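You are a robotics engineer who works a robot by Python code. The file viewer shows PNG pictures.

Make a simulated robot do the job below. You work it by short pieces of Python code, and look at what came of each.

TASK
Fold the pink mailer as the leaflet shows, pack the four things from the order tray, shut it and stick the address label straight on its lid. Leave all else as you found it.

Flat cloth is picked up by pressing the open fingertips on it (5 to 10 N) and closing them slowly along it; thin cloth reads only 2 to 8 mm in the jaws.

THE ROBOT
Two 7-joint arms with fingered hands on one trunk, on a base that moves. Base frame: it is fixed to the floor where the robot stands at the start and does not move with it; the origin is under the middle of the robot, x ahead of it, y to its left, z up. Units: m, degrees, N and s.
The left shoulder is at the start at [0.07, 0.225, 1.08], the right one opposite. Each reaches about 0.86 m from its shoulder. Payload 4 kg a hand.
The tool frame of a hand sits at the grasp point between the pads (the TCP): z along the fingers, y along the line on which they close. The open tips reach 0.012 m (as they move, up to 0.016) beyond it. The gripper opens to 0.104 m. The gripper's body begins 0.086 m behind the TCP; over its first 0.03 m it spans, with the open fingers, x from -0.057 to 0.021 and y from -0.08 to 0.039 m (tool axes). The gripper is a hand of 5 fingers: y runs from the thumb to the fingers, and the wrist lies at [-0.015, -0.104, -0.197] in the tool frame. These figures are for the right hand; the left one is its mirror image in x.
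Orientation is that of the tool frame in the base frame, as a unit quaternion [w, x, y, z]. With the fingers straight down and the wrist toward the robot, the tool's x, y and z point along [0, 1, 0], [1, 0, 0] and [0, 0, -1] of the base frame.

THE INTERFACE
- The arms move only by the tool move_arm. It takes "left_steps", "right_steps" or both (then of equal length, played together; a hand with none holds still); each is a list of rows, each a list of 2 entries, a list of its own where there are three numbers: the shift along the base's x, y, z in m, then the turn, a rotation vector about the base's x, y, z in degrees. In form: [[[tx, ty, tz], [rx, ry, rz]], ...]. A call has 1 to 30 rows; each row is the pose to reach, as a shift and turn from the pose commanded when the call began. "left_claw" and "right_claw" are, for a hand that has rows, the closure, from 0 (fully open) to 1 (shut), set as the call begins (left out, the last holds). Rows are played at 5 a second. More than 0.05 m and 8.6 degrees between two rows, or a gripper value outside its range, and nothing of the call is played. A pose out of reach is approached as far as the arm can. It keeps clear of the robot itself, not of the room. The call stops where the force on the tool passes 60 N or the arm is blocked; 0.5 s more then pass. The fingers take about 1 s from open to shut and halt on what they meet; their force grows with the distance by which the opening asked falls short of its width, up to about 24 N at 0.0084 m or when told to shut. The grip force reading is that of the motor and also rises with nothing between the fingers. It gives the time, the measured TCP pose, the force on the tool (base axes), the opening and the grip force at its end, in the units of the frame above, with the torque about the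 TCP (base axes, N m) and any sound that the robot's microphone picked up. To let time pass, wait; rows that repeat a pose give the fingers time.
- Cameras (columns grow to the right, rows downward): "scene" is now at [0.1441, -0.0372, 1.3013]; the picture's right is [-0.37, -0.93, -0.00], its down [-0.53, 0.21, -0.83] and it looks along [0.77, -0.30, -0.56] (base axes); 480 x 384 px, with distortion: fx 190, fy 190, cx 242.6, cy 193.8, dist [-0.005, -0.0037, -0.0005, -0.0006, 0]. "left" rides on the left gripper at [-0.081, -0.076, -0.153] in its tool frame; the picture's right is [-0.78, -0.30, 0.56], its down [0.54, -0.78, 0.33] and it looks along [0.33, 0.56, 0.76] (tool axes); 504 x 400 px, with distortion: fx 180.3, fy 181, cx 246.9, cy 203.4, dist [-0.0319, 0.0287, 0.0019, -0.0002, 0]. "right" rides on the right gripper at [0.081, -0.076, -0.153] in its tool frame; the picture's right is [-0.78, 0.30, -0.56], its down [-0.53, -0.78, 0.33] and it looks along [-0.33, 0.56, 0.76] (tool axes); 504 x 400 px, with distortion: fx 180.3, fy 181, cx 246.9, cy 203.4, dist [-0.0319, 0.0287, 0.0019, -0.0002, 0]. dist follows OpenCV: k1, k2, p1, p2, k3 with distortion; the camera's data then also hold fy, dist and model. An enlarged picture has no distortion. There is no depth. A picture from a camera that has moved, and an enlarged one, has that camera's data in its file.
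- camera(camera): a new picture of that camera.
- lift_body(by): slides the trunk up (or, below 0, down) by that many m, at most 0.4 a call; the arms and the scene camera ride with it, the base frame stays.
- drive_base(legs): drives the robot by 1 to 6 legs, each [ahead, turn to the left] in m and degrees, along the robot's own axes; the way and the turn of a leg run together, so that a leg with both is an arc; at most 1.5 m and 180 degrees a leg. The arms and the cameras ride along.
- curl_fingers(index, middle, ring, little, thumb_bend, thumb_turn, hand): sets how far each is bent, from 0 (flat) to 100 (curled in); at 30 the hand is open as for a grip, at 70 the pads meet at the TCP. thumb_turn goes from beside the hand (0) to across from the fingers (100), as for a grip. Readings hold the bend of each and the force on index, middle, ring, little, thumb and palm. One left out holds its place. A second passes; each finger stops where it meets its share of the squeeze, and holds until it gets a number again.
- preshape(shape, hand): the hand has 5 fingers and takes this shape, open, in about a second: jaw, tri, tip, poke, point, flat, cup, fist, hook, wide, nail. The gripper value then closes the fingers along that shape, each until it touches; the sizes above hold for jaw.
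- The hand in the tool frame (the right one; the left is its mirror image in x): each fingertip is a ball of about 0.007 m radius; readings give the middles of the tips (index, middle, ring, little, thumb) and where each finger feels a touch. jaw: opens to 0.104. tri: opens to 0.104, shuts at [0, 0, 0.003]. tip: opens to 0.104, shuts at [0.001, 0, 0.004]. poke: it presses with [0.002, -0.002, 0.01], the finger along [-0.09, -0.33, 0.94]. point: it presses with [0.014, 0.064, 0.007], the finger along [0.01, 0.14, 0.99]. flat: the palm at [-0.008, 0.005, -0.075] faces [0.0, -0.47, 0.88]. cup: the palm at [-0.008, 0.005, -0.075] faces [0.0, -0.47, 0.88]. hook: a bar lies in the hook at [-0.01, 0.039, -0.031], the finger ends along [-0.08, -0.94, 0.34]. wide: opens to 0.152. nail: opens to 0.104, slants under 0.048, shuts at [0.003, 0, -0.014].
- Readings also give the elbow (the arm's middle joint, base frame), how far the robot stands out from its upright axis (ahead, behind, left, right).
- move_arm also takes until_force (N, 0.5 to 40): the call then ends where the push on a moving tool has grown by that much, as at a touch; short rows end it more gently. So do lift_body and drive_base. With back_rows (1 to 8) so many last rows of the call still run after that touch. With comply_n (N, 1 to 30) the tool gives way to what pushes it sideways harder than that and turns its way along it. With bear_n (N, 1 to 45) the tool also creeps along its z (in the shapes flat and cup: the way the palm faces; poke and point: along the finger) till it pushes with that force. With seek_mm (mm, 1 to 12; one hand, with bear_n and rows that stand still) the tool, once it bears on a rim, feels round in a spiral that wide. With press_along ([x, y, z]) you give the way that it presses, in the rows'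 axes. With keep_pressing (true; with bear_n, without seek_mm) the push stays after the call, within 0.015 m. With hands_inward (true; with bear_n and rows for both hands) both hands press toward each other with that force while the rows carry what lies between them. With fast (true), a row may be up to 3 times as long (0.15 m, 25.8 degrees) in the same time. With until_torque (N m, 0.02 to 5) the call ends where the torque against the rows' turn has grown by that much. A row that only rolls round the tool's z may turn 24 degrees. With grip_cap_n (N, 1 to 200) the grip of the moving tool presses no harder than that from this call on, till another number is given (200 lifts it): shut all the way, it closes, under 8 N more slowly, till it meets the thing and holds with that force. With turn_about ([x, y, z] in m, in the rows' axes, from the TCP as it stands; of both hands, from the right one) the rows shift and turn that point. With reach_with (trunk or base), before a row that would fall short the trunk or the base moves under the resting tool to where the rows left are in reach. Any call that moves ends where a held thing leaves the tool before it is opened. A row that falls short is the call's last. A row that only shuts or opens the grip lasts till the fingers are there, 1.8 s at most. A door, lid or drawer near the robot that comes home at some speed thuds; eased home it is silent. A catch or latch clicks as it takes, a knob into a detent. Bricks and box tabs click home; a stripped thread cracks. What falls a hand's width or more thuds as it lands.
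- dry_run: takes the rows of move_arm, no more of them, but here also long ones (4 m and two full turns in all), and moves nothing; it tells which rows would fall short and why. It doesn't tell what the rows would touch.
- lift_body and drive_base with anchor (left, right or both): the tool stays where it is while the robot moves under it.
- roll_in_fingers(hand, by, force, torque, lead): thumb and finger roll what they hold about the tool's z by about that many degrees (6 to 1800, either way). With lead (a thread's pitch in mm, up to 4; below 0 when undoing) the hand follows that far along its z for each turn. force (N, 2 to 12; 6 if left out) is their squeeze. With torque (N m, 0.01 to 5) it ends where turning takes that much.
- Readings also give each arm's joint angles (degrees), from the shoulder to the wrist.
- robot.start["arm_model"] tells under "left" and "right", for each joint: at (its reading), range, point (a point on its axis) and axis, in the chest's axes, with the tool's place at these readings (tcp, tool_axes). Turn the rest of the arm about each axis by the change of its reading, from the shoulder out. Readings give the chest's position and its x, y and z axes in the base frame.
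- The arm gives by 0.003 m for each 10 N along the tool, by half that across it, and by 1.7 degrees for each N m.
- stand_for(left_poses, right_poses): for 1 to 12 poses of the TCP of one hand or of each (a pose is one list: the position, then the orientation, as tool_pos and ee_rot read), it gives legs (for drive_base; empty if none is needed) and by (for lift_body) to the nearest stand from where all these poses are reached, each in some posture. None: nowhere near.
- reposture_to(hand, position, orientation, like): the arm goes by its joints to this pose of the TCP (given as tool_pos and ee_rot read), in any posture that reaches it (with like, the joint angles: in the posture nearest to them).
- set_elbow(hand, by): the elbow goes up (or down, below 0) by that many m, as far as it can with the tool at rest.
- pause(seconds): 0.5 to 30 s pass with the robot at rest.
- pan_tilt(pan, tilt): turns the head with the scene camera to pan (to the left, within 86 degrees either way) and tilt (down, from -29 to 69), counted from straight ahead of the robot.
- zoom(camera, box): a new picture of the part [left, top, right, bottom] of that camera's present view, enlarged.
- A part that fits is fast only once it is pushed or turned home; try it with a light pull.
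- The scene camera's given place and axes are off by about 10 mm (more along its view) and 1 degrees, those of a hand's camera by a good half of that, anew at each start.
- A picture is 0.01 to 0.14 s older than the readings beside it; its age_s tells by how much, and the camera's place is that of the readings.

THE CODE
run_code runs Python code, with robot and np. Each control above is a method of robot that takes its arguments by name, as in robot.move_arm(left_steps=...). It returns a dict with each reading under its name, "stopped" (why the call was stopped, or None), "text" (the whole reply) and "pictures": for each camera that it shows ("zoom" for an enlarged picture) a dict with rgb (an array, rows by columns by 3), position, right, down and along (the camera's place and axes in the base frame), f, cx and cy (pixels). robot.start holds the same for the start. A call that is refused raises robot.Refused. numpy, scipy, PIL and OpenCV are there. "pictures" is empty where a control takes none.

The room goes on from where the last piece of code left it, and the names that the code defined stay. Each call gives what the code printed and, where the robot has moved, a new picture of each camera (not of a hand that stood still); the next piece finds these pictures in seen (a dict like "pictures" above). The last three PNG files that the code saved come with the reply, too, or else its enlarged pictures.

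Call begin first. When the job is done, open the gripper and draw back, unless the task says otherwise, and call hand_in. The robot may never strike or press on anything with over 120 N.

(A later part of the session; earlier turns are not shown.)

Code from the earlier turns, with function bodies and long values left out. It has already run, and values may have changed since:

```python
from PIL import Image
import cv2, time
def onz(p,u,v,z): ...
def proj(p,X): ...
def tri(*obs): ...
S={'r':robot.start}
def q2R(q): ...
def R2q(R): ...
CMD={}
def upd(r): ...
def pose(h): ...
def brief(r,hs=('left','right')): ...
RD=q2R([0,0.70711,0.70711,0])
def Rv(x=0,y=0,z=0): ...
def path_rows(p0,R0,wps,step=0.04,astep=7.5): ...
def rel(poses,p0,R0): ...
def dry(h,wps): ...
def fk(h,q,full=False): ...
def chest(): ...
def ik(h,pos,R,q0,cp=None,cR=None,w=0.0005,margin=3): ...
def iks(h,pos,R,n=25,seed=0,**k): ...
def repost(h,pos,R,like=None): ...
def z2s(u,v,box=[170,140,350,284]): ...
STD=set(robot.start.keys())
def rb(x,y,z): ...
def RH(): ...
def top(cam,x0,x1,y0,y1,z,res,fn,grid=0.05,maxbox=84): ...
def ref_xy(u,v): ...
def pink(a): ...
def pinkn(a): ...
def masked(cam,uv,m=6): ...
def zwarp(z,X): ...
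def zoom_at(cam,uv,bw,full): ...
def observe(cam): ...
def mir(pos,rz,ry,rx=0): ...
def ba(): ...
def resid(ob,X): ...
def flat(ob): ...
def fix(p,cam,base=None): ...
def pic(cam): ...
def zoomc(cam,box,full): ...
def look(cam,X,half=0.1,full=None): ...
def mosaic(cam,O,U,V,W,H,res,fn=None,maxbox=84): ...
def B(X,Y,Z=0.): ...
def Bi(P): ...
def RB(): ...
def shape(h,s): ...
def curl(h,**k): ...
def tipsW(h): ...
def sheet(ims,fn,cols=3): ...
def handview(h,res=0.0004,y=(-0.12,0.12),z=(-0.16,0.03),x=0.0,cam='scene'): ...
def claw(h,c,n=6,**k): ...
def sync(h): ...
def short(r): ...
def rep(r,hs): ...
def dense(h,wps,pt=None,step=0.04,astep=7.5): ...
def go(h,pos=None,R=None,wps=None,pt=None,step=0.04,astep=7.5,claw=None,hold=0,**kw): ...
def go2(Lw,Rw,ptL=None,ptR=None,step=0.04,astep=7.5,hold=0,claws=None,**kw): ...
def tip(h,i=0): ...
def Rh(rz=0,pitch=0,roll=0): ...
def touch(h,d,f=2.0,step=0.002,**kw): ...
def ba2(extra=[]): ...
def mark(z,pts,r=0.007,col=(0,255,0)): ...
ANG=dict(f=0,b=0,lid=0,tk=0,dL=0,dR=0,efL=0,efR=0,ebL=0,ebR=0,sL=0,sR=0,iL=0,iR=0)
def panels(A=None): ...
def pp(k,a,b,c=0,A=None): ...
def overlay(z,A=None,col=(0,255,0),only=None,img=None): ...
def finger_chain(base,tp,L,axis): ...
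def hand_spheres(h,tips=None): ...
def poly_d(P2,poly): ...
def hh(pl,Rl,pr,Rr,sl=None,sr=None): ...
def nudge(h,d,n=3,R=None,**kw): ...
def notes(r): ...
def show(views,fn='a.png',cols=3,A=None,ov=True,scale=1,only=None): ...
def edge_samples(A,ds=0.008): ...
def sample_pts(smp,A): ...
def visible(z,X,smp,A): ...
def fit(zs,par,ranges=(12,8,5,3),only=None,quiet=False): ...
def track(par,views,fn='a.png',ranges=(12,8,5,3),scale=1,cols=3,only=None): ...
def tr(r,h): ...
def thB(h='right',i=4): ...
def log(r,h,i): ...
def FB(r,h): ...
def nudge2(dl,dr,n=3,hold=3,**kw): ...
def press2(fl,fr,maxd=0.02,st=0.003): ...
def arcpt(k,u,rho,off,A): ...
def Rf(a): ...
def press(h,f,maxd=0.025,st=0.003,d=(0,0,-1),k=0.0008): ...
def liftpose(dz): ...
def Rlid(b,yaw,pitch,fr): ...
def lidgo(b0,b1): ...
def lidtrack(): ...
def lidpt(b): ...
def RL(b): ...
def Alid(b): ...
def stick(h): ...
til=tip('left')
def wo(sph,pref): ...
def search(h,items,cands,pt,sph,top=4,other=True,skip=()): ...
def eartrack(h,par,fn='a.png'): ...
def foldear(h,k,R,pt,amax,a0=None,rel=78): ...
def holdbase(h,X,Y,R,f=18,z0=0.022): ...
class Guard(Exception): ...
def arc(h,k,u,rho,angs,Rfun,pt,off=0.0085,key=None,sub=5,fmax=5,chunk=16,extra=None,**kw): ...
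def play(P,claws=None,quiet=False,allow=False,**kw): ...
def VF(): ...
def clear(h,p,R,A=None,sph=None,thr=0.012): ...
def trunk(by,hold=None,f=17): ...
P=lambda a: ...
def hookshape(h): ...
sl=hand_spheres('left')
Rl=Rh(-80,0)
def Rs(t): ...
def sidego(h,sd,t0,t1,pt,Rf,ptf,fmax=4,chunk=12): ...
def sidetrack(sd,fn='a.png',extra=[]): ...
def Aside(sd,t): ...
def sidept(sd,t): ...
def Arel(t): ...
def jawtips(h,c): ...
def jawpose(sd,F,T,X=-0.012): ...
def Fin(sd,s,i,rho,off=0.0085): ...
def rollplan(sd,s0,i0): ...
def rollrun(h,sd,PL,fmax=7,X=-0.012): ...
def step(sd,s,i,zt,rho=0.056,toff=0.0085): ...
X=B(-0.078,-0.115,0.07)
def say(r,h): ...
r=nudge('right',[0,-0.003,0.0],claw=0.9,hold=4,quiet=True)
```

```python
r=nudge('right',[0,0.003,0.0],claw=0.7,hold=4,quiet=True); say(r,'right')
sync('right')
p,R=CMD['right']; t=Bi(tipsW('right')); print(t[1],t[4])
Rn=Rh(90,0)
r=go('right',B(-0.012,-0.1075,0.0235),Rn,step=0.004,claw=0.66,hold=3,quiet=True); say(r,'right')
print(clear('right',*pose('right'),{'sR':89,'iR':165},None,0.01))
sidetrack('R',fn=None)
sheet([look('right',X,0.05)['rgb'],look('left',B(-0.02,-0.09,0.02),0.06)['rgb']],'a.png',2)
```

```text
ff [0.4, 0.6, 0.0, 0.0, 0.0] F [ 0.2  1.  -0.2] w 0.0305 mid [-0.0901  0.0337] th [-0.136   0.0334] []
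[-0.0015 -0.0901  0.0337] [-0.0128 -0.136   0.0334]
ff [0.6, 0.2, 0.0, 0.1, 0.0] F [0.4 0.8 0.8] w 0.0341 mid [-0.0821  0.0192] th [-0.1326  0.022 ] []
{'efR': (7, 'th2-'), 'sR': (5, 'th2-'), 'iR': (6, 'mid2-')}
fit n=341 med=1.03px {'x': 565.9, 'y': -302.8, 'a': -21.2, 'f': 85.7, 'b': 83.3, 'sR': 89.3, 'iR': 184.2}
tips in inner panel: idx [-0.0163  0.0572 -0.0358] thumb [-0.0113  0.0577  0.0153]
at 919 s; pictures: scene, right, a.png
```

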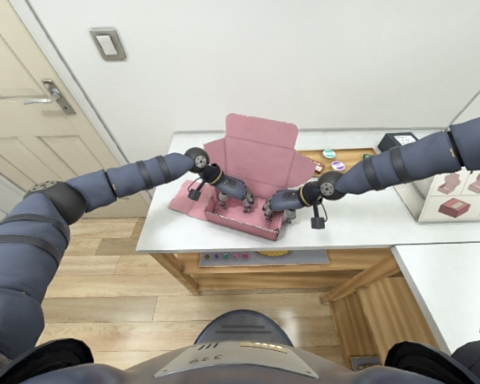

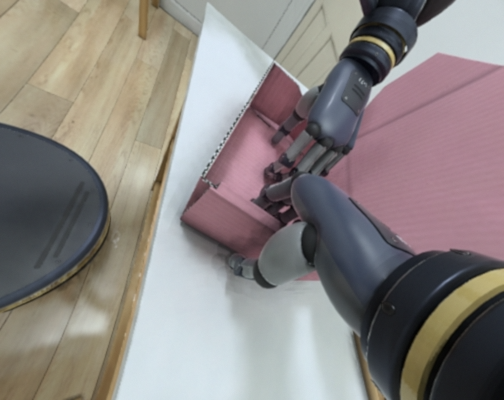

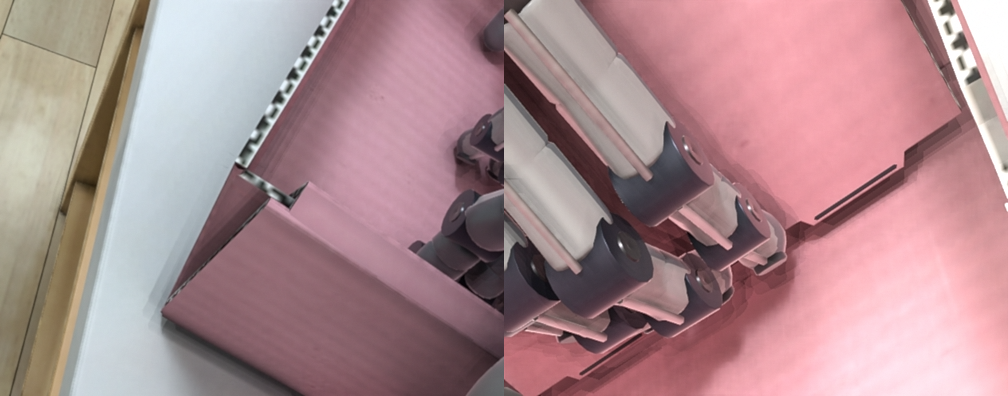

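```python
ANG.update(iR=162)
for c,Y,Z in((0.78,-0.1085,0.0225),(0.88,-0.1115,0.0225),(0.96,-0.114,0.0225)):
    r=go('right',B(-0.012,Y,Z),Rn,step=0.002,claw=c,hold=4,quiet=True); say(r,'right')
    if 'click' in r['text']: break
ANG.update(iR=176)
sheet([look('right',X,0.05)['rgb'],overlay(look('left',B(-0.02,-0.1,0.02),0.06),{'iR':180,'sR':90},only=['iR']),look('scene',B(-0.02,-0.1,0.04),0.07)['rgb']],'a.png',3)
```

```text
ff [0.5, 0.4, 0.0, 0.1, 3.3] F [-0.1 -3.6  0.3] w 0.02 mid [-0.0954  0.0177] th [-0.1244  0.0191] []
ff [1.2, 0.7, 0.0, 0.1, 4.4] F [-0.6 -3.9  0.1] w 0.0128 mid [-0.1011  0.0185] th [-0.1229  0.0197] []
ff [5.7, 4.6, 0.2, 2.2, 12.4] F [-0.2 -0.2  0.2] w 0.0101 mid [-0.1036  0.0186] th [-0.1222  0.0191] []
at 924 s; pictures: scene, right, a.png
```

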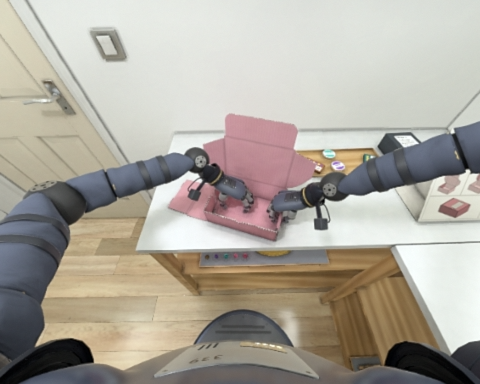

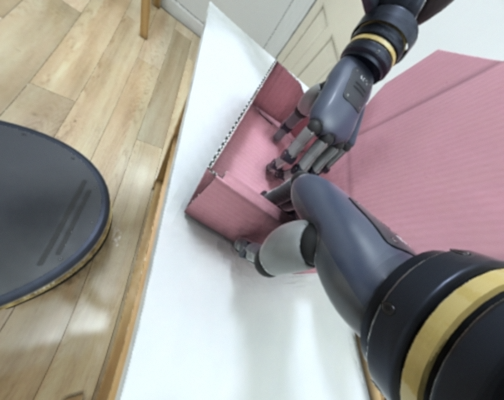

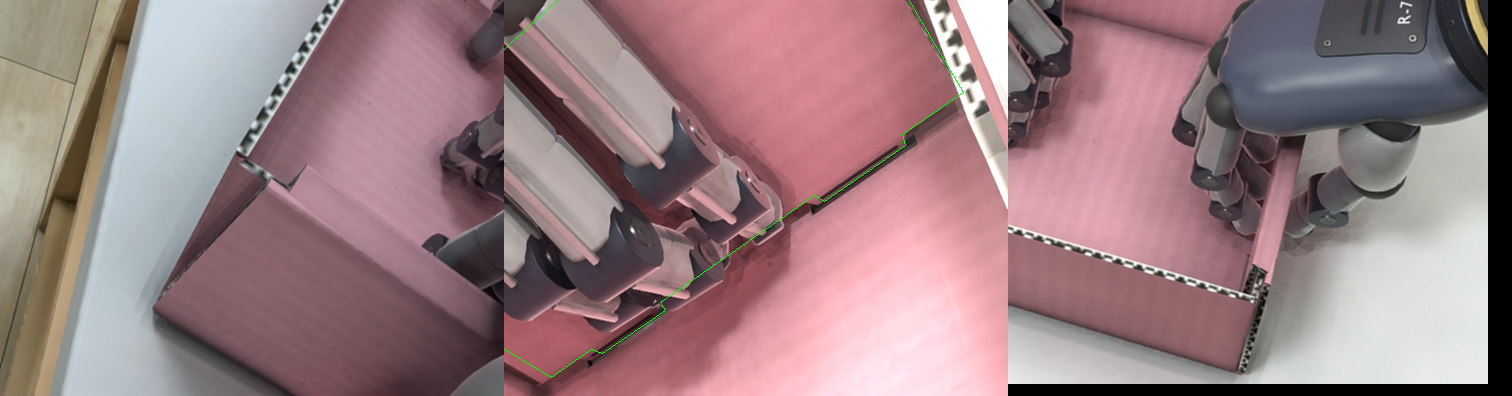

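```python
r=nudge('right',[0,0,0.0],claw=1.0,hold=5,quiet=True); say(r,'right')
a=look('left',B(-0.04,-0.112,0.003),0.03)['rgb']
r=nudge('right',[0,0.001,0.0],claw=0.72,hold=5,quiet=True); say(r,'right')
sheet([a,look('left',B(-0.04,-0.112,0.003),0.03)['rgb'],look('scene',B(-0.02,-0.1,0.04),0.07)['rgb']],'a.png',3)
print(r['text'][-500:])
```

```text
ff [9.5, 7.7, 1.3, 3.2, 19.1] F [-0.1  0.9  0.4] w 0.0091 mid [-0.1035  0.0185] th [-0.1221  0.019 ] []
ff [0.3, 0.6, 0.1, 0.0, 0.0] F [-0.2  0.7 -0. ] w 0.0298 mid [-0.092   0.0172] th [-0.1358  0.0188] []
uch: [-, [-0.0109, 0.0146, 0.0052], -, -, -]
right_joint angles: [109.1, 36.1, -147.5, 111.0, -56.8, 6.2, 142.9]
right_elbow: [0.38, -0.6844, 1.2644]
right joints allow a turn about the tool's z of: [0.0, -340.0]
trunk travel left (down, up): [-0.688, 0.252]
robot x, y, heading: [0.0741, -0.2566, -3.5]
stands out: [0.59, 0.27, 0.44, 0.49]
chest position: [0.0707, -0.256, 1.1923]
chest axes: [[0.9982, -0.0598, 0.0014], [0.0598, 0.9982, -0.0001], [-0.0013, 0.0002, 1.0]]
head pan, tilt: [0.0, 52.0]
at 929 s; pictures: scene, right, a.png
```

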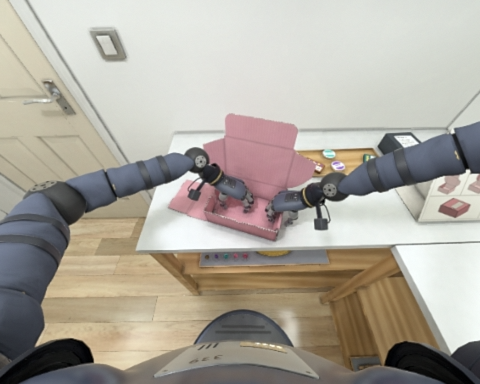

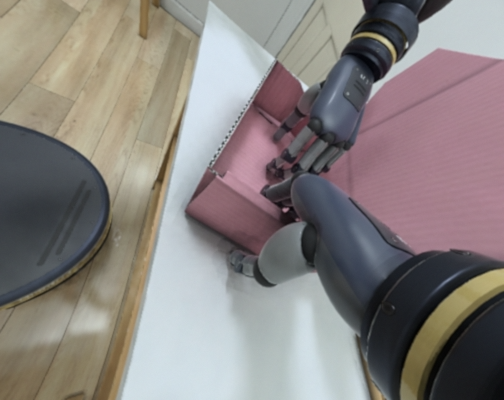

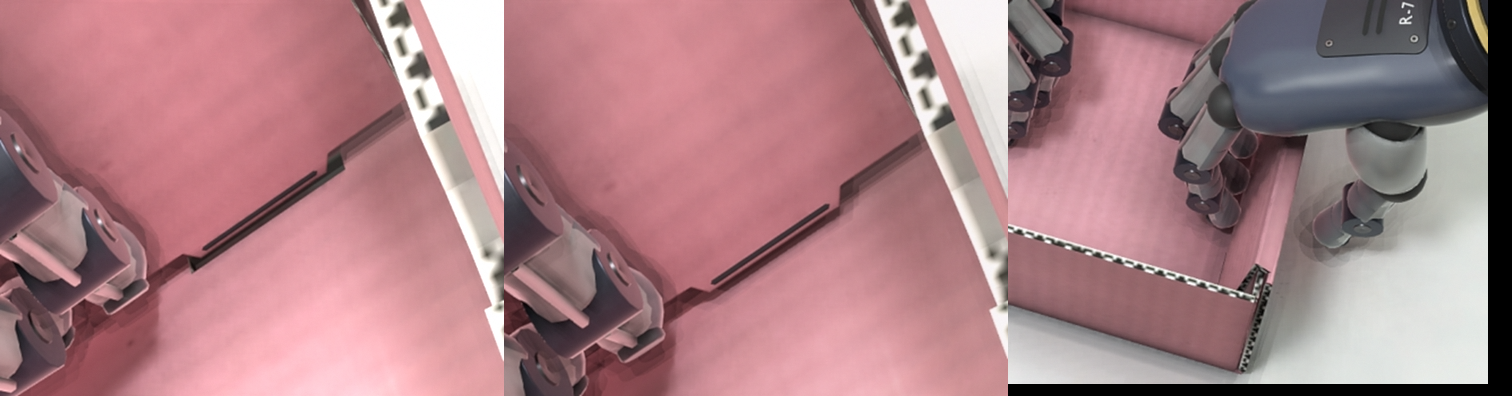

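```python
r=go('right',B(-0.012,-0.112,0.0275),Rn,step=0.002,hold=2,quiet=True); say(r,'right')
r=go('right',B(-0.012,-0.114,0.0275),Rn,step=0.002,claw=1.0,hold=7,quiet=True); say(r,'right')
ims=[look('left',B(-0.04,-0.112,0.003),0.03)['rgb']]
for i in range(4):
    r=nudge('right',[0,0,-0.003],hold=3,quiet=True); say(r,'right')
    if FB(r,'right')[2]>16 or 'click' in r['text']: break
ims+=[look('left',B(-0.04,-0.112,0.003),0.03)['rgb'],look('right',B(-0.078,-0.115,0.075),0.025)['rgb']]
sheet(ims,'a.png',3)
```

```text
ff [0.1, 0.6, 0.0, 0.0, 0.0] F [-0.   0.6 -0.2] w 0.0298 mid [-0.0919  0.0231] th [-0.1356  0.0247] []
ff [7.4, 3.2, 1.0, 0.1, 18.3] F [ 0.2 -1.3 -0.1] w 0.0143 mid [-0.1017  0.0217] th [-0.1219  0.0235] []
ff [7.8, 3.0, 1.7, 0.2, 20.2] F [ 0.4 -7.7  2.8] w 0.0142 mid [-0.1027  0.0222] th [-0.1217  0.0232] []
ff [8.1, 3.0, 1.6, 0.1, 21.7] F [ 1.  -8.8  7.4] w 0.0139 mid [-0.1012  0.0222] th [-0.1203  0.0231] []
ff [8.0, 3.1, 1.8, 0.1, 22.2] F [-0.1 -9.2 13.7] w 0.014 mid [-0.101   0.0218] th [-0.1205  0.0221] []
ff [9.6, 3.9, 1.5, 0.0, 25.5] F [ -1.  -10.5  18.3] w 0.0152 mid [-0.1007  0.0208] th [-0.1205  0.0216] []
at 937 s; pictures: scene, right, a.png
```

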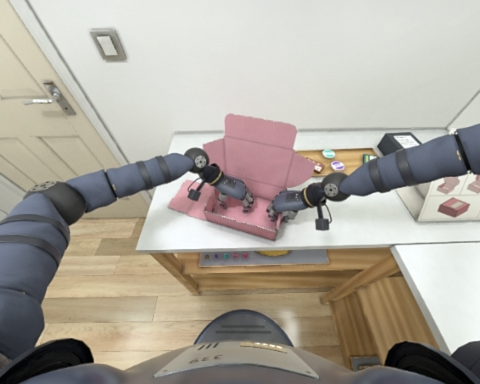

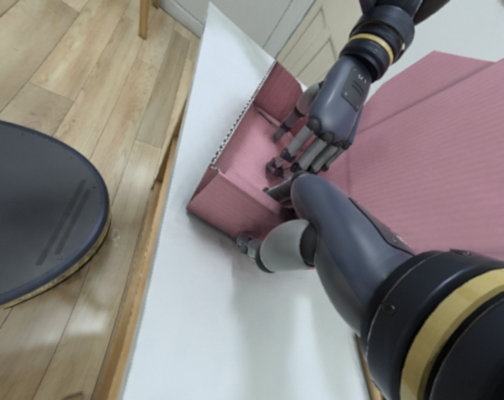

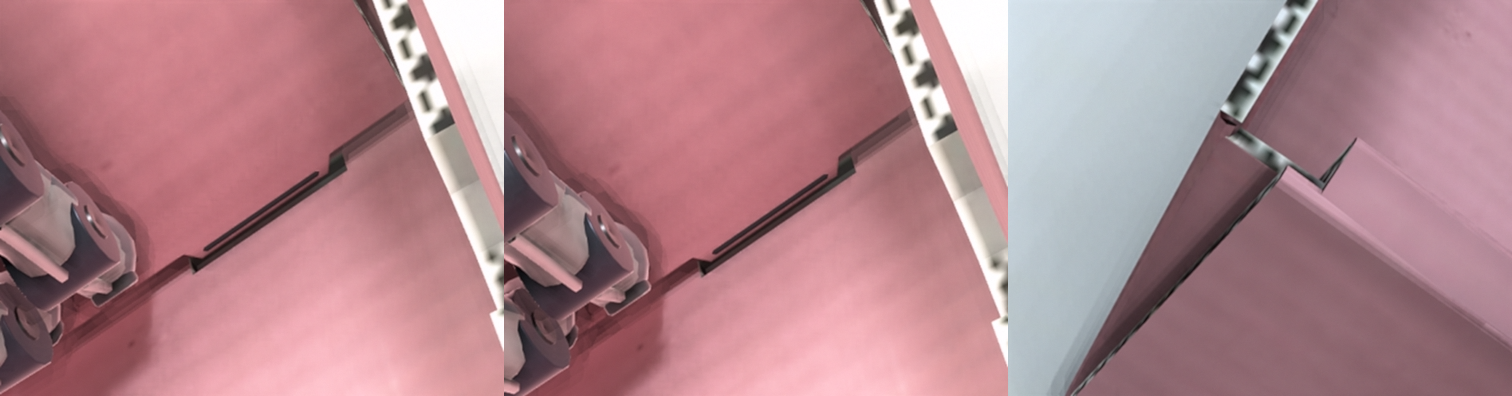

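```python
r=nudge('right',[0,-0.003,0.009],hold=3,quiet=True); say(r,'right')
r=nudge('right',[0,-0.001,0.001],claw=0.9,hold=4,quiet=True); say(r,'right')
X=B(-0.076,-0.115,0.078)
za=look('right',X,0.02); zb=look('scene',X,0.02); zc=look('left',X,0.02)
sheet([za['rgb'],zb['rgb'],zc['rgb']],'a.png',3)
```

```text
ff [9.4, 4.0, 2.6, 0.4, 18.3] F [ 0.3 -1.9  1.9] w 0.0151 mid [-0.1011  0.0217] th [-0.121   0.0231] []
ff [3.4, 1.9, 1.5, 0.6, 5.4] F [ 0.2  1.  -0. ] w 0.0122 mid [-0.1015  0.0208] th [-0.1212  0.0223] []
at 940 s; pictures: scene, a.png
```

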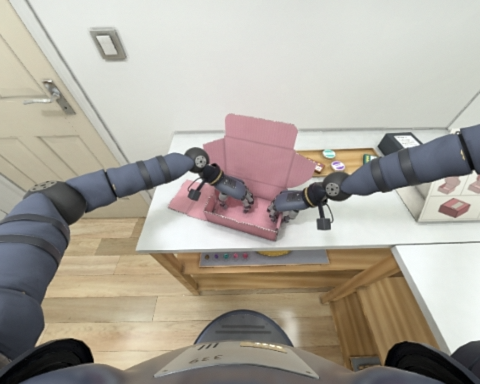

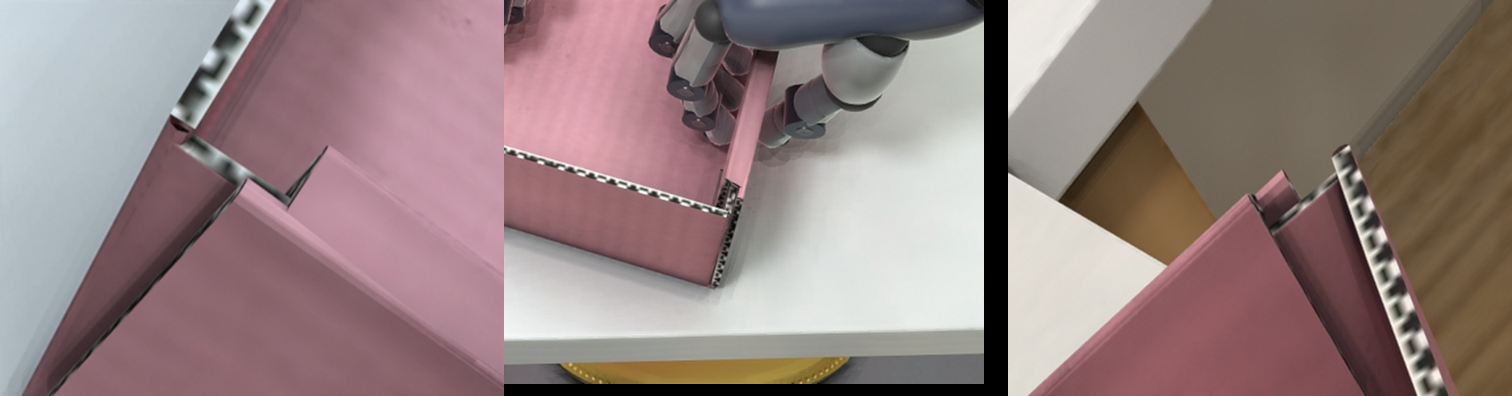

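```python
for n,obs in dict(strip_in=[(za,327,147),(zb,223,179),(zc,244,195)],wall_top=[(za,245,180),(zb,240,199),(zc,276,171)],strip_out=[(za,286,209),(zb,235,184)],front_top=[(za,177,120),(zb,222,213),(zc,333,150)]).items():
    X,e=tri(*obs); print(n,Bi(X),e)
z=look('left',B(-0.04,-0.112,0.003),0.025)
Image.fromarray(cv2.resize(z['rgb'],None,fx=2,fy=2,interpolation=cv2.INTER_CUBIC)).save('a.png'); print(Bi(z['position']))
```

```text
strip_in [-0.0745 -0.1084  0.0816] [0.0015, 0.0001, 0.0015]
wall_top [-0.0788 -0.1153  0.0787] [0.0014, 0.0006, 0.0012]
strip_out [-0.0727 -0.113   0.0771] [0.0001, 0.0001]
front_top [-0.0857 -0.1113  0.077 ] [0.001, 0.0006, 0.0012]
[-0.1002  0.1034  0.1669]
at 940 s; pictures: a.png
```

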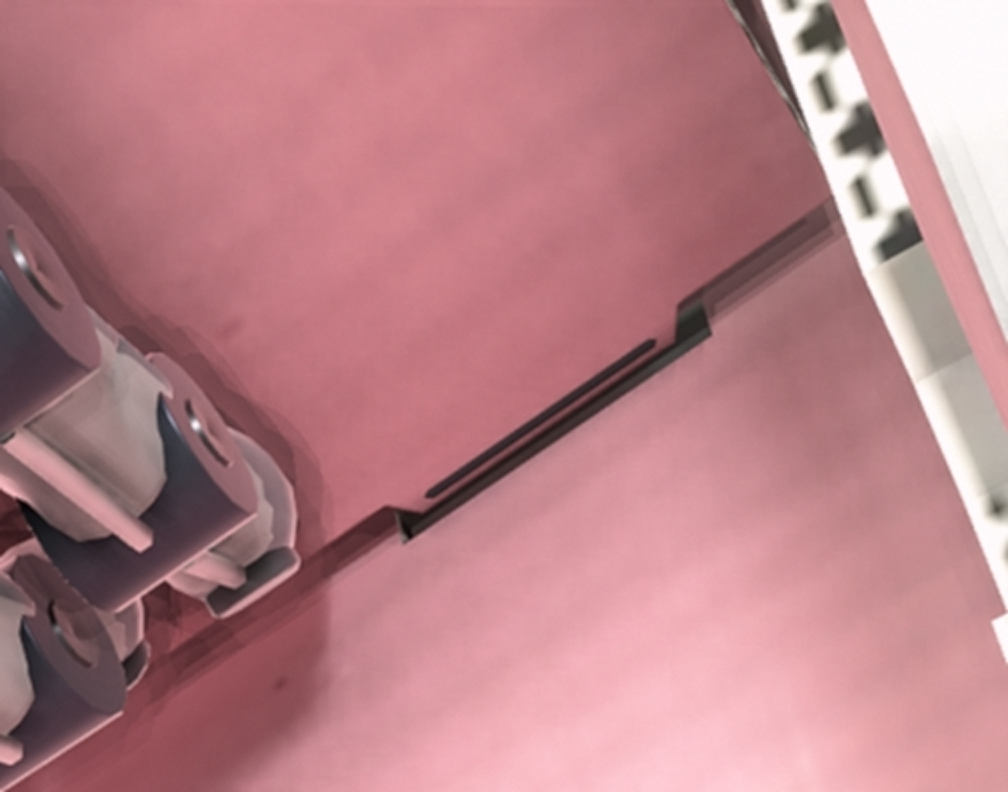

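```python
r=nudge('right',[0,0.008,0.0],claw=0.55,hold=5,quiet=True); say(r,'right')
go('right',CMD['right'][0]+[0,0,0.09],step=0.015,quiet=True)
go('right',B(-0.01,-0.16,0.17),quiet=True)
ANG.update(sR=89,iR=152)
zs=track(['x','y','a','f','b','sR','iR'],[('scene',B(0.0,-0.02,0.05),0.26),('right',B(0,-0.1,0.06),0.16),('left',B(0,-0.11,0.04),0.14)],ranges=(16,10,6,3))
for m,q,e in iks('right',B(0,-0.13,0.11),Rh(90,0),n=30)[:5]: print(round(m),q.round(0),e)
```

```text
ff [0.7, 0.2, 0.0, 0.0, 0.2] F [0.1 0.6 0. ] w 0.0479 mid [-0.0817  0.021 ] th [-0.1436  0.0219] []
fit n=360 med=0.75px {'x': 565.9, 'y': -299.8, 'a': -21.5, 'f': 86.1, 'b': 84.2, 'sR': 87.3, 'iR': 163.5}
28 [ 39.  45. -38. 116.  77. -78. -21.] [ 0.2792 -0.7183  1.0143]
28 [ 41.  47. -41. 116.  78. -76. -21.] [ 0.2803 -0.7247  1.024 ]
28 [  96.   56. -110.  116.   99.  -39.  -19.] [ 0.3093 -0.7599  1.2067]
21 [ 30.  31. -21. 116.  67. -94. -26.] [ 0.2744 -0.6593  0.9529]
15 [  27.   25.  -15.  116.   63. -100.  -29.] [ 0.2741 -0.6297  0.9336]
at 945 s; pictures: scene, right, a.png
```

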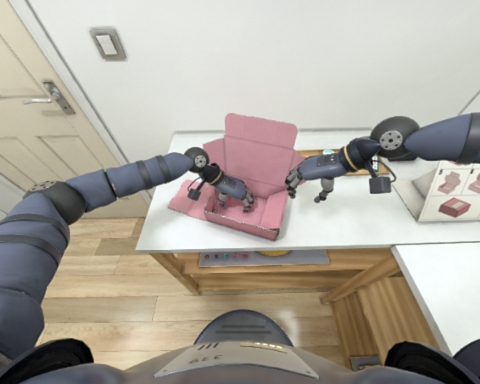

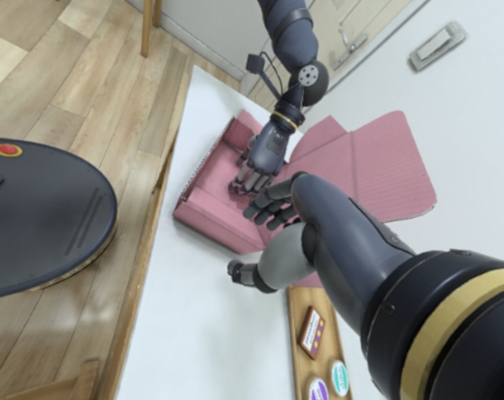

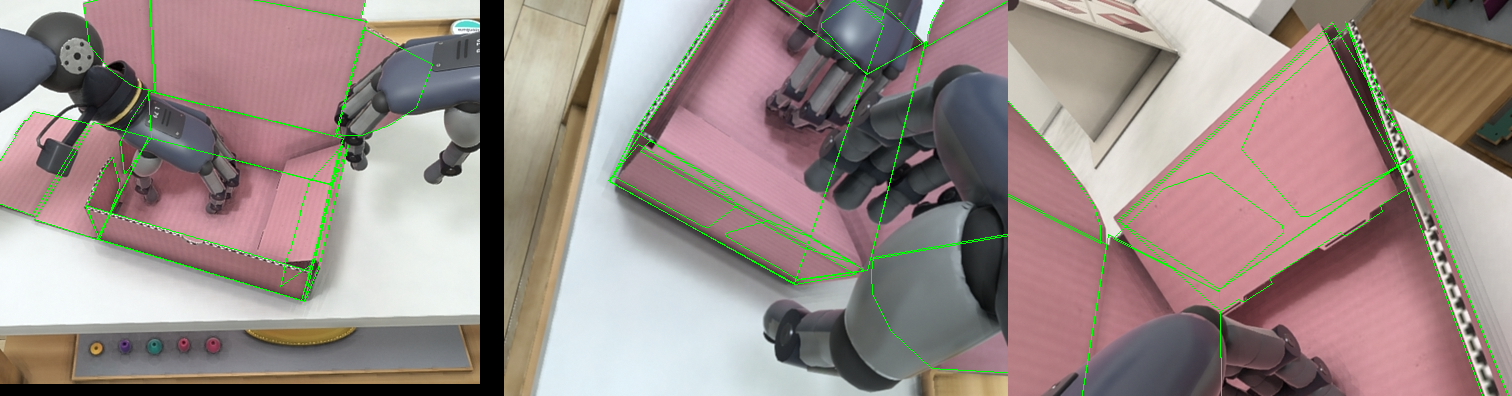

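```python
ANG.update(sR=87,iR=140)
zs=track(['sR','iR'],[('scene',B(0.0,-0.05,0.05),0.2),('right',B(0,-0.1,0.06),0.16),('left',B(0,-0.11,0.04),0.14)],ranges=(10,6,3),fn=None)
pT=np.array([0.47,-0.52,1.17]); RT=Rv(z=55)*Rv(y=-20)*RD
go('right',wps=[(CMD['right'][0]+[-0.02,-0.03,0.08],None),(pT,RT)],quiet=True)
sol=iks('right',pT,RT,n=30)
for m,q,e in sol[:4]: print(round(m),q.round(0),e)
q=[q for m,q,e in sol if q[5]<-20 and q[4]>0 and q[2]>-100][0]
r=repost('right',pT,RT,q); sync('right')
hookshape('right')
```

```text
fit n=366 med=1.00px {'sR': 87.1, 'iR': 132.8}
21 [-39.  93.  63. 123. 126. -55. -24.] [ 0.1364 -0.8144  1.2145]
21 [ 38.  62.   4. 123. 106. -83.  -9.] [ 0.2227 -0.7814  1.0836]
21 [ 38.  65.   2. 123. 108. -80. -10.] [ 0.2112 -0.7892  1.0962]
21 [  5.  98.  15. 123. 133. -50. -29.] [ 0.1233 -0.8109  1.2465]
t 952.9 stopped: None
  right [ 0.47   -0.5205  1.1702] [0.055 0.295 0.939 0.167] F [0.5, 0.8, 0.3] w 0.0471 ff [0.0, 0.0, 0.1, 0.0, 0.0, 0.0]
   >> left_touch: [[-0.0102, 0.0367, 0.012], [0.0069, 0.0347, 0.0116], -, -, [-0.003, -0.0409, 0.0118]]
  q [122.4, 88.0, -99.0, 123.7, 125.3, -55.0, -24.1] elbow [0.1364, -0.8152, 1.2151]
right nail [31.0, 92.0, 94.0, 93.0, 30.0, 98.0] [[-0.0004, 0.0585, 0.0013], [-0.0095, -0.0029, -0.0449], [-0.0254, -0.0071, -0.0529], [-0.037, -0.009, -0.0576], [-0.0005, -0.059, 0.0022]] 0.0973
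right [97.0, 93.0, 95.0, 96.0, 41.0, 100.0] [0.0017, -0.0282, -0.0153]
at 959 s; pictures: scene, right, 1365_zoom.png, 1367_zoom.png, 1369_zoom.png
```

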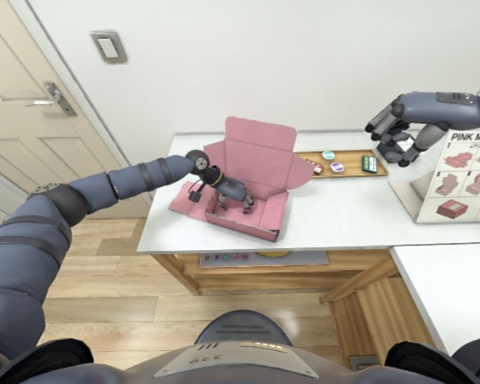

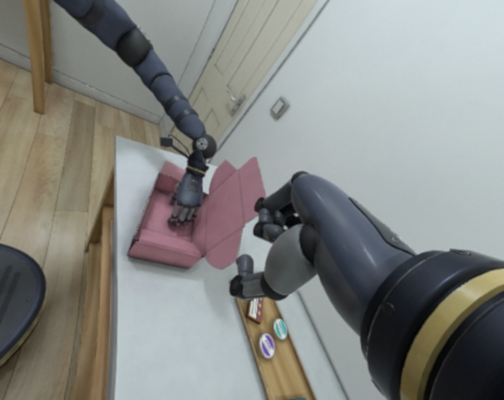

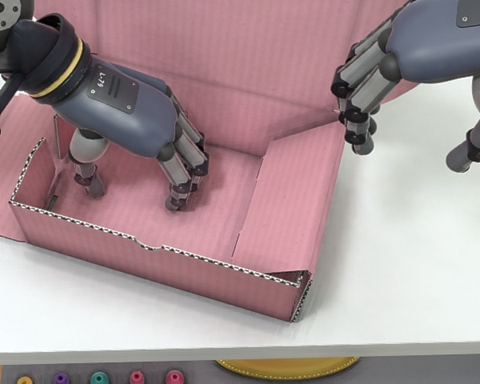

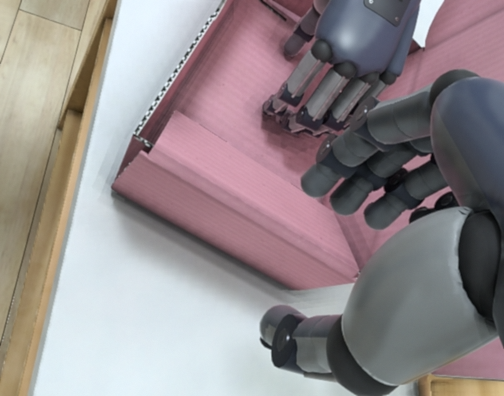

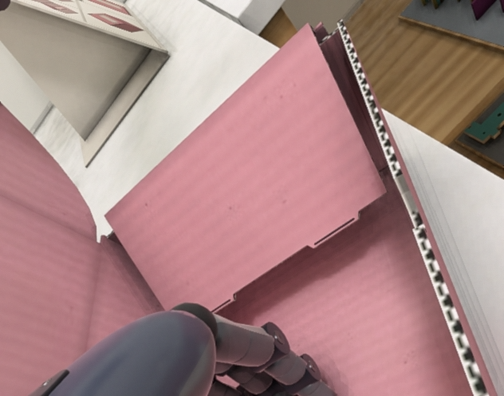

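```python
KN=np.array([-0.01,0.016,-0.0235]); Rk=Rh(90,-6); sr=hand_spheres('right')
ANG.update(sR=88,iR=135)
tg=B(0.0,-0.1135,0.083)
print(clear('right',tg-Rk.apply(KN),Rk,None,sr,0.015),hh(*pose('left'),tg-Rk.apply(KN),Rk))
dry('right',[(tg+[0,0,0.1]-Rk.apply(KN),Rk),(tg-[0,0,0.02]-Rk.apply(KN),Rk)])
r=go('right',wps=[(tg+RB().apply([-0.03,-0.03,0.12]),Rk),(tg+[0,0,0.05],None),(tg+[0,0,0.008],None)],pt=KN,step=0.025,hold=2); print(r['right_joint angles'])
press('right',6,st=0.002)
sheet([look('right',B(-0.04,-0.115,0.075),0.05)['rgb'],look('left',B(0,-0.11,0.07),0.06)['rgb'],look('scene',B(-0.02,-0.11,0.06),0.08)['rgb']],'a.png',3)
```

```text
{'efR': (14, 'idx0+'), 'sR': (3, 'mid1+'), 'iR': (0, 'mid1-')} (78, 'mid0', 'mid0')
every row is in reach
right fingertips at the last pose, as now bent (base frame): [[0.502, -0.42, 0.914], [0.517, -0.421, 0.907], [0.531, -0.428, 0.915], [0.541, -0.433, 0.921], [0.497, -0.443, 0.878]]
t963 | r tcpB [-0.0105 -0.1321  0.0675] idxB [-0.0167 -0.1309  0.1254] F [ 0.1  0.  -0. ] ff [0.0, 0.1, 0.0, 0.0, 0.0, 0.0] w 0.0344 
   >> left_touch: [[-0.0095, 0.0371, 0.0121], [0.0069, 0.0342, 0.0113], -, -, [-0.0025, -0.0417, 0.0111]]
[94.6, 50.6, -116.8, 114.2, 89.5, -37.2, -11.3]
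t967 | r tcpB [-0.0095 -0.1307  0.0644] idxB [-0.0159 -0.1299  0.1223] F [-0.4  0.7  5.8] ff [0.1, 6.1, 0.0, 0.0, 0.0, 0.0] w 0.0344 
   >> left_touch: [[-0.0105, 0.037, 0.0114], [0.0075, 0.0348, 0.012], -, -, [-0.0032, -0.0405, 0.0115]]
   >> right_touch: [-, [-0.0093, 0.0107, -0.0233], -, -, -]
at 967 s; pictures: scene, right, a.png
```

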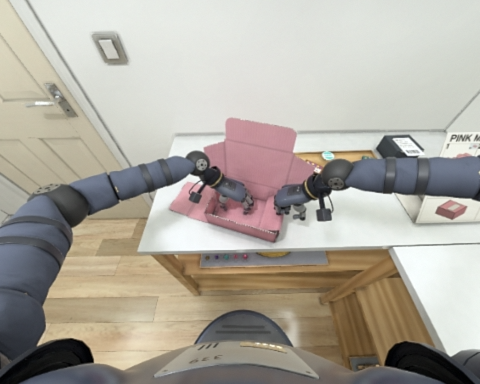

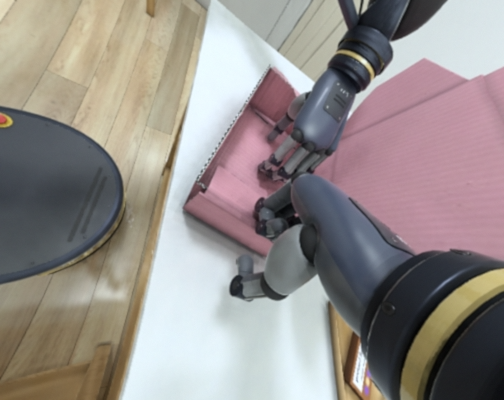

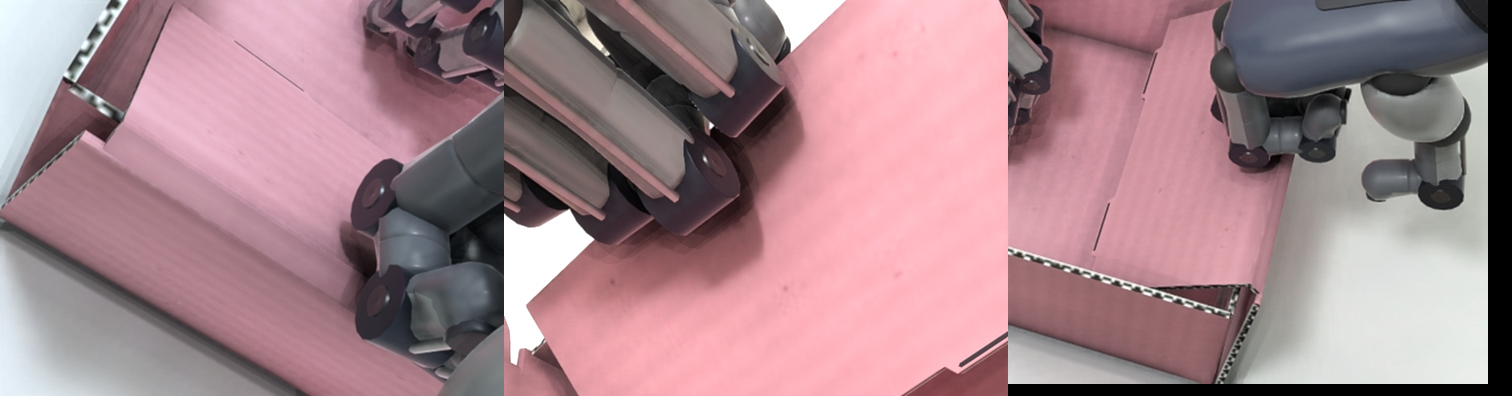

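```python
def stick(h):
    shape(h,'point')
    for i in range(5):
        r=upd(robot.curl_fingers(hand=h,index=0))
        if r[h+'_bend'][0]<5: break
    print(h,r[h+'_bend'],r[h+'_fingertips'][0])
go('left',CMD['left'][0]+[0,0,0.11],step=0.025,quiet=True)
go('left',B(-0.02,0.09,0.14),Rh(-88,0),quiet=True)
stick('left'); til=tip('left'); sl=hand_spheres('left')
Rl=Rh(-88,0)
def Pin(i,rho=0.062): return pp('iR',-0.012,rho,-0.008,{'sR':89,'iR':i})
for i in (122,150,180): print(i,clear('left',Pin(i)-Rl.apply(til),Rl,{'iR':i},sl,0.02),hh(Pin(i)-Rl.apply(til),Rl,*pose('right')))
dry('left',[(Pin(i)-Rl.apply(til),Rl) for i in(122,180)])
r=go('left',wps=[(Pin(122)+[0,0,0.06],Rl),(Pin(122),None)],pt=til,step=0.02,hold=2); print(FB(r,'right'))
```

```text
Traceback (most recent call last):
  File "code116", line 8, in <module>
    go('left',CMD['left'][0]+[0,0,0.11],step=0.025,quiet=True)
    ~~^^^^^^^^^^^^^^^^^^^^^^^^^^^^^^^^^^^^^^^^^^^^^^^^^^^^^^^^
  File "code25", line 43, in go
    return play({h:P},{h:claw} if claw is not None else None,**kw)
  File "code80", line 5, in play
    if not allow and ('out of reach' in r['text'] or (r['stopped'] and 'until_force' not in kw)): raise Guard('short: '+str(r['stopped']))
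                                                                                                  ^^^^^^^^^^^^^^^^^^^^^^^^^^^^^^^^^^^^^^^^
Guard: short: stopped in row 3 (left hand): the held thing left the tool; the commanded pose is now the measured one
at 968 s; pictures: scene, left
```

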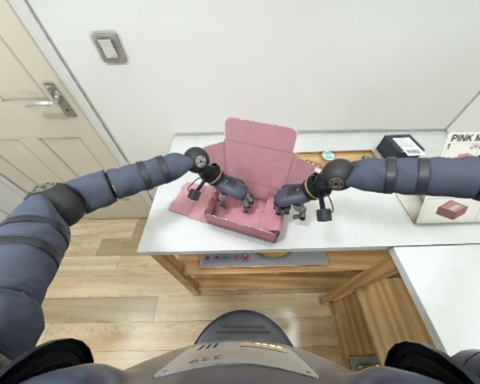

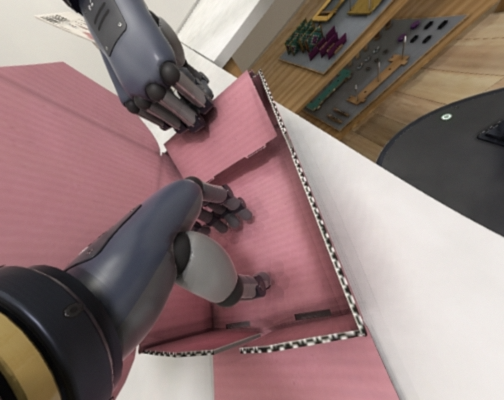

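```python
press('right',6,st=0.002)
go('left',B(-0.02,0.06,0.12),Rh(-85,0),step=0.025,quiet=True)
go('left',B(-0.02,0.09,0.14),Rh(-88,0),quiet=True)
stick('left'); til=tip('left'); sl=hand_spheres('left')
Rl=Rh(-88,0)
def Pin(i,rho=0.062): return pp('iR',-0.012,rho,-0.008,{'sR':89,'iR':i})
for i in (122,150,180): print(i,clear('left',Pin(i)-Rl.apply(til),Rl,{'iR':i},sl,0.02),hh(Pin(i)-Rl.apply(til),Rl,*pose('right')))
dry('left',[(Pin(i)-Rl.apply(til),Rl) for i in(122,180)])
r=go('left',wps=[(Pin(122)+[0,0,0.06],Rl),(Pin(122),None)],pt=til,step=0.02,hold=2); print(FB(r,'right'))
```

```text
t970 | r tcpB [-0.0088 -0.1294  0.0634] idxB [-0.0152 -0.1287  0.1213] F [-0.6  0.8  5.9] ff [0.0, 6.1, 0.0, 0.0, 0.0, 0.0] w 0.0344 
   >> right_touch: [-, [-0.01, 0.0086, -0.0241], -, -, -]
left point [26.0, 96.0, 98.0, 96.0, 99.0, 60.0] [[-0.014, 0.0654, -0.0025], [0.0103, -0.0082, -0.0516], [0.0255, -0.0095, -0.0604], [0.0375, -0.0095, -0.0602], [-0.0184, 0.0318, -0.0262]] 0.0001
left [1.0, 100.0, 99.0, 100.0, 99.0, 87.0] [-0.0104, 0.0941, -0.0207]
122 {'iR': (0, 'idx2-')} (37, 'idx2', 'mid0')
150 {'iR': (0, 'idx2-')} (38, 'idx1', 'mid0')
180 {'table': (10, 'idx2'), 'base': (8, 'idx2+'), 'efR': (4, 'idx2+'), 'ebR': (14, 'idx2+'), 'sR': (6, 'idx2+'), 'iR': (0, 'idx2-')} (28, 'idx0', 'mid0')
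every row is in reach
left fingertips at the last pose, as now bent (base frame): [[0.515, -0.393, 0.836], [0.569, -0.305, 0.873], [0.584, -0.307, 0.877], [0.596, -0.311, 0.881], [0.53, -0.331, 0.841]]
t978 | l tcpB [-0.0061  0.0371  0.0356] idxB [-0.0147 -0.0622  0.0615] F [ 0.3 -0.1 -0.1] ff [0.1, 0.0, 0.1, 0.1, 0.1, 0.1] w 0.0522 
   >> right_touch: [-, [-0.0103, 0.0092, -0.0234], -, -, -]
[0.8984 1.0205 5.95  ]
at 979 s; pictures: scene, left
```

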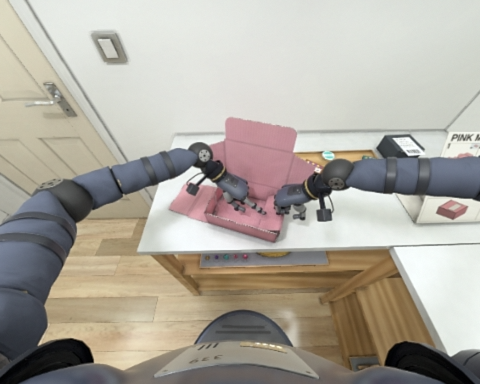

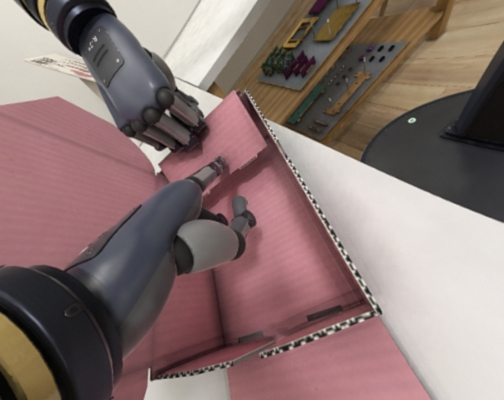

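```python
def snd(r): return [l for l in r['text'].split('\n') if l.split(':')[0] not in STD and 'touch' not in l and 'mean force' not in l and 'joints allow' not in l]
for i in (140,150,160,168,175,181):
    r=go('left',Pin(i),Rl,pt=til,step=0.004,hold=3,quiet=True)
    fr=FB(r,'right'); print(i,'L',FB(r,'left').round(1),r['left_finger forces'][0],thB('left',0).round(4),'R',fr.round(1),snd(r))
    if r['left_finger forces'][0]>7: break
    if fr[2]<6: r=nudge('right',[0,0,-min(0.002,(7.5-fr[2])*0.0005)],n=1,quiet=True)
sheet([look('right',B(-0.076,-0.115,0.075),0.03)['rgb'],look('left',B(-0.04,-0.112,0.003),0.03)['rgb'],look('scene',B(-0.02,-0.09,0.04),0.08)['rgb']],'a.png',3)
```

```text
140 L [0.4 1.5 0.3] 0.8 [-0.0123 -0.0765  0.0503] R [1.  0.8 6.1] []
150 L [-0.4  0.8  0.3] 0.8 [-0.0122 -0.0777  0.0376] R [-0.2  1.   5.8] []
160 L [-0.3  0.8  0.4] 0.7 [-0.0177 -0.0795  0.0204] R [0.7 1.2 5.6] []
168 L [0.4 0.8 0. ] 1.1 [-0.0075 -0.0979  0.027 ] R [-0.5  1.   7. ] []
175 L [ 0.   0.6 -0. ] 0.4 [-0.0186 -0.0944  0.0138] R [0.3 0.6 6.8] []
181 L [ 0.   1.3 -0.4] 2.3 [-0.0173 -0.1113  0.0221] R [-0.   0.9  6.6] []
at 991 s; pictures: scene, left, a.png
```

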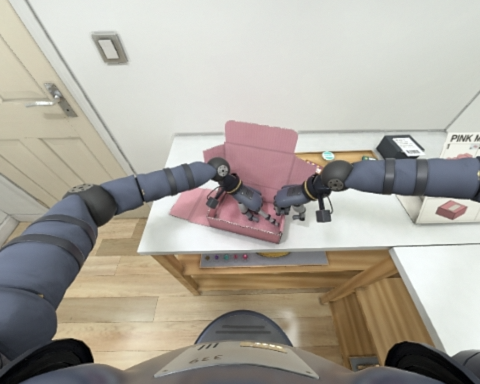

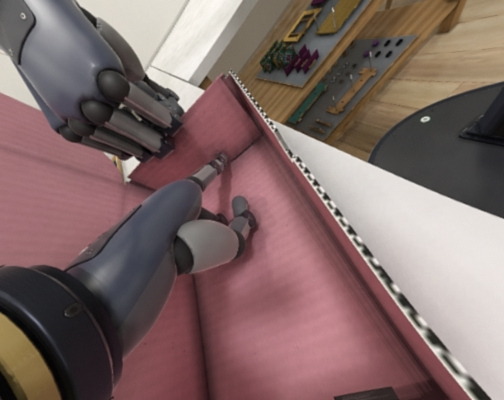

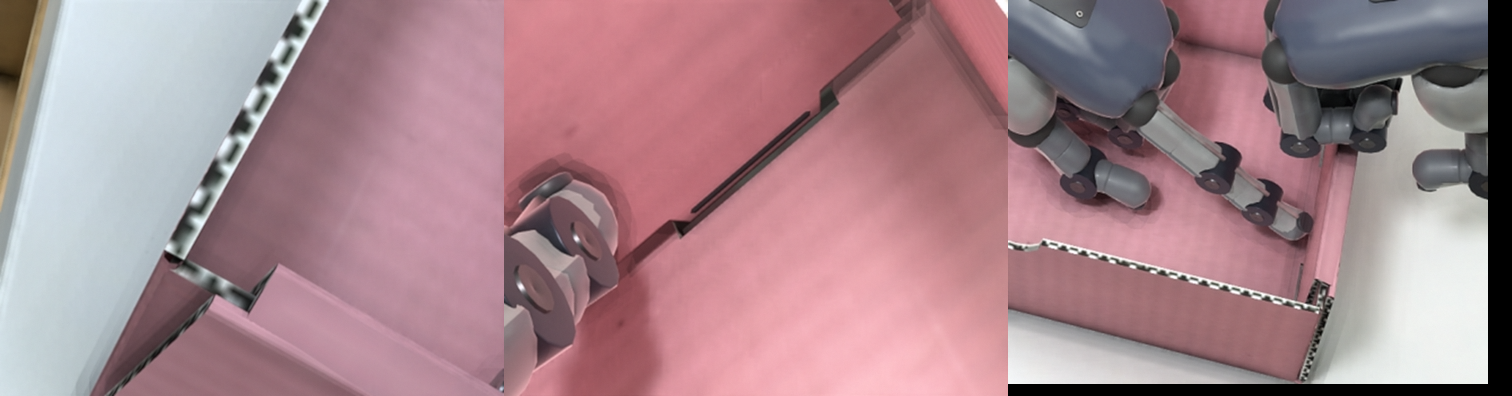

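```python
for k in range(7):
    r=nudge('right',[0,0,-0.002],n=2,hold=3,quiet=True); fr=FB(r,'right')
    print('R',fr.round(1),r['right_finger forces'],Bi(pose('right')[0]).round(4),'L',FB(r,'left').round(1),r['left_finger forces'][0],snd(r))
    if fr[2]>27 or snd(r): break
sheet([look('right',B(-0.076,-0.115,0.075),0.03)['rgb'],look('left',B(-0.04,-0.112,0.003),0.03)['rgb'],look('scene',B(-0.02,-0.09,0.04),0.08)['rgb']],'a.png',3)
```

```text
R [ 0.8 -0.2  7.4] [0.1, 7.4, 0.1, 0.0, 0.0, 0.1] [-0.0096 -0.1292  0.0593] L [0.2 1.8 0.2] 0.3 []
R [1.5 0.7 9.6] [0.1, 9.7, 0.0, 0.0, 0.1, 0.0] [-0.0095 -0.13    0.0579] L [-0.2  0.5 -0. ] 0.0 []
R [-0.8  0.8 11.9] [0.0, 11.9, 0.0, 0.0, 0.0, 0.1] [-0.0085 -0.1279  0.059 ] L [-0.2 -0.  -0.2] 0.1 []
R [ 0.2  1.5 13.6] [0.1, 13.5, 0.0, 0.0, 0.0, 0.0] [-0.0082 -0.1272  0.0587] L [-0.1  0.   0.4] 0.0 []
R [ 0.5  1.1 15.6] [0.0, 15.0, 0.0, 0.2, 0.0, 0.0] [-0.0083 -0.128   0.0565] L [0.3 0.1 0. ] 0.0 []
R [ 0.2  1.2 18.4] [0.1, 18.0, 0.1, 0.0, 0.0, 0.1] [-0.0073 -0.1274  0.0561] L [0.  0.1 0.1] 0.0 []
R [ 0.8  2.1 20.3] [0.0, 19.6, 0.0, 0.1, 0.0, 0.0] [-0.0084 -0.1266  0.0543] L [ 0.3  0.3 -0.1] 0.1 []
at 1000 s; pictures: scene, right, left, a.png
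```

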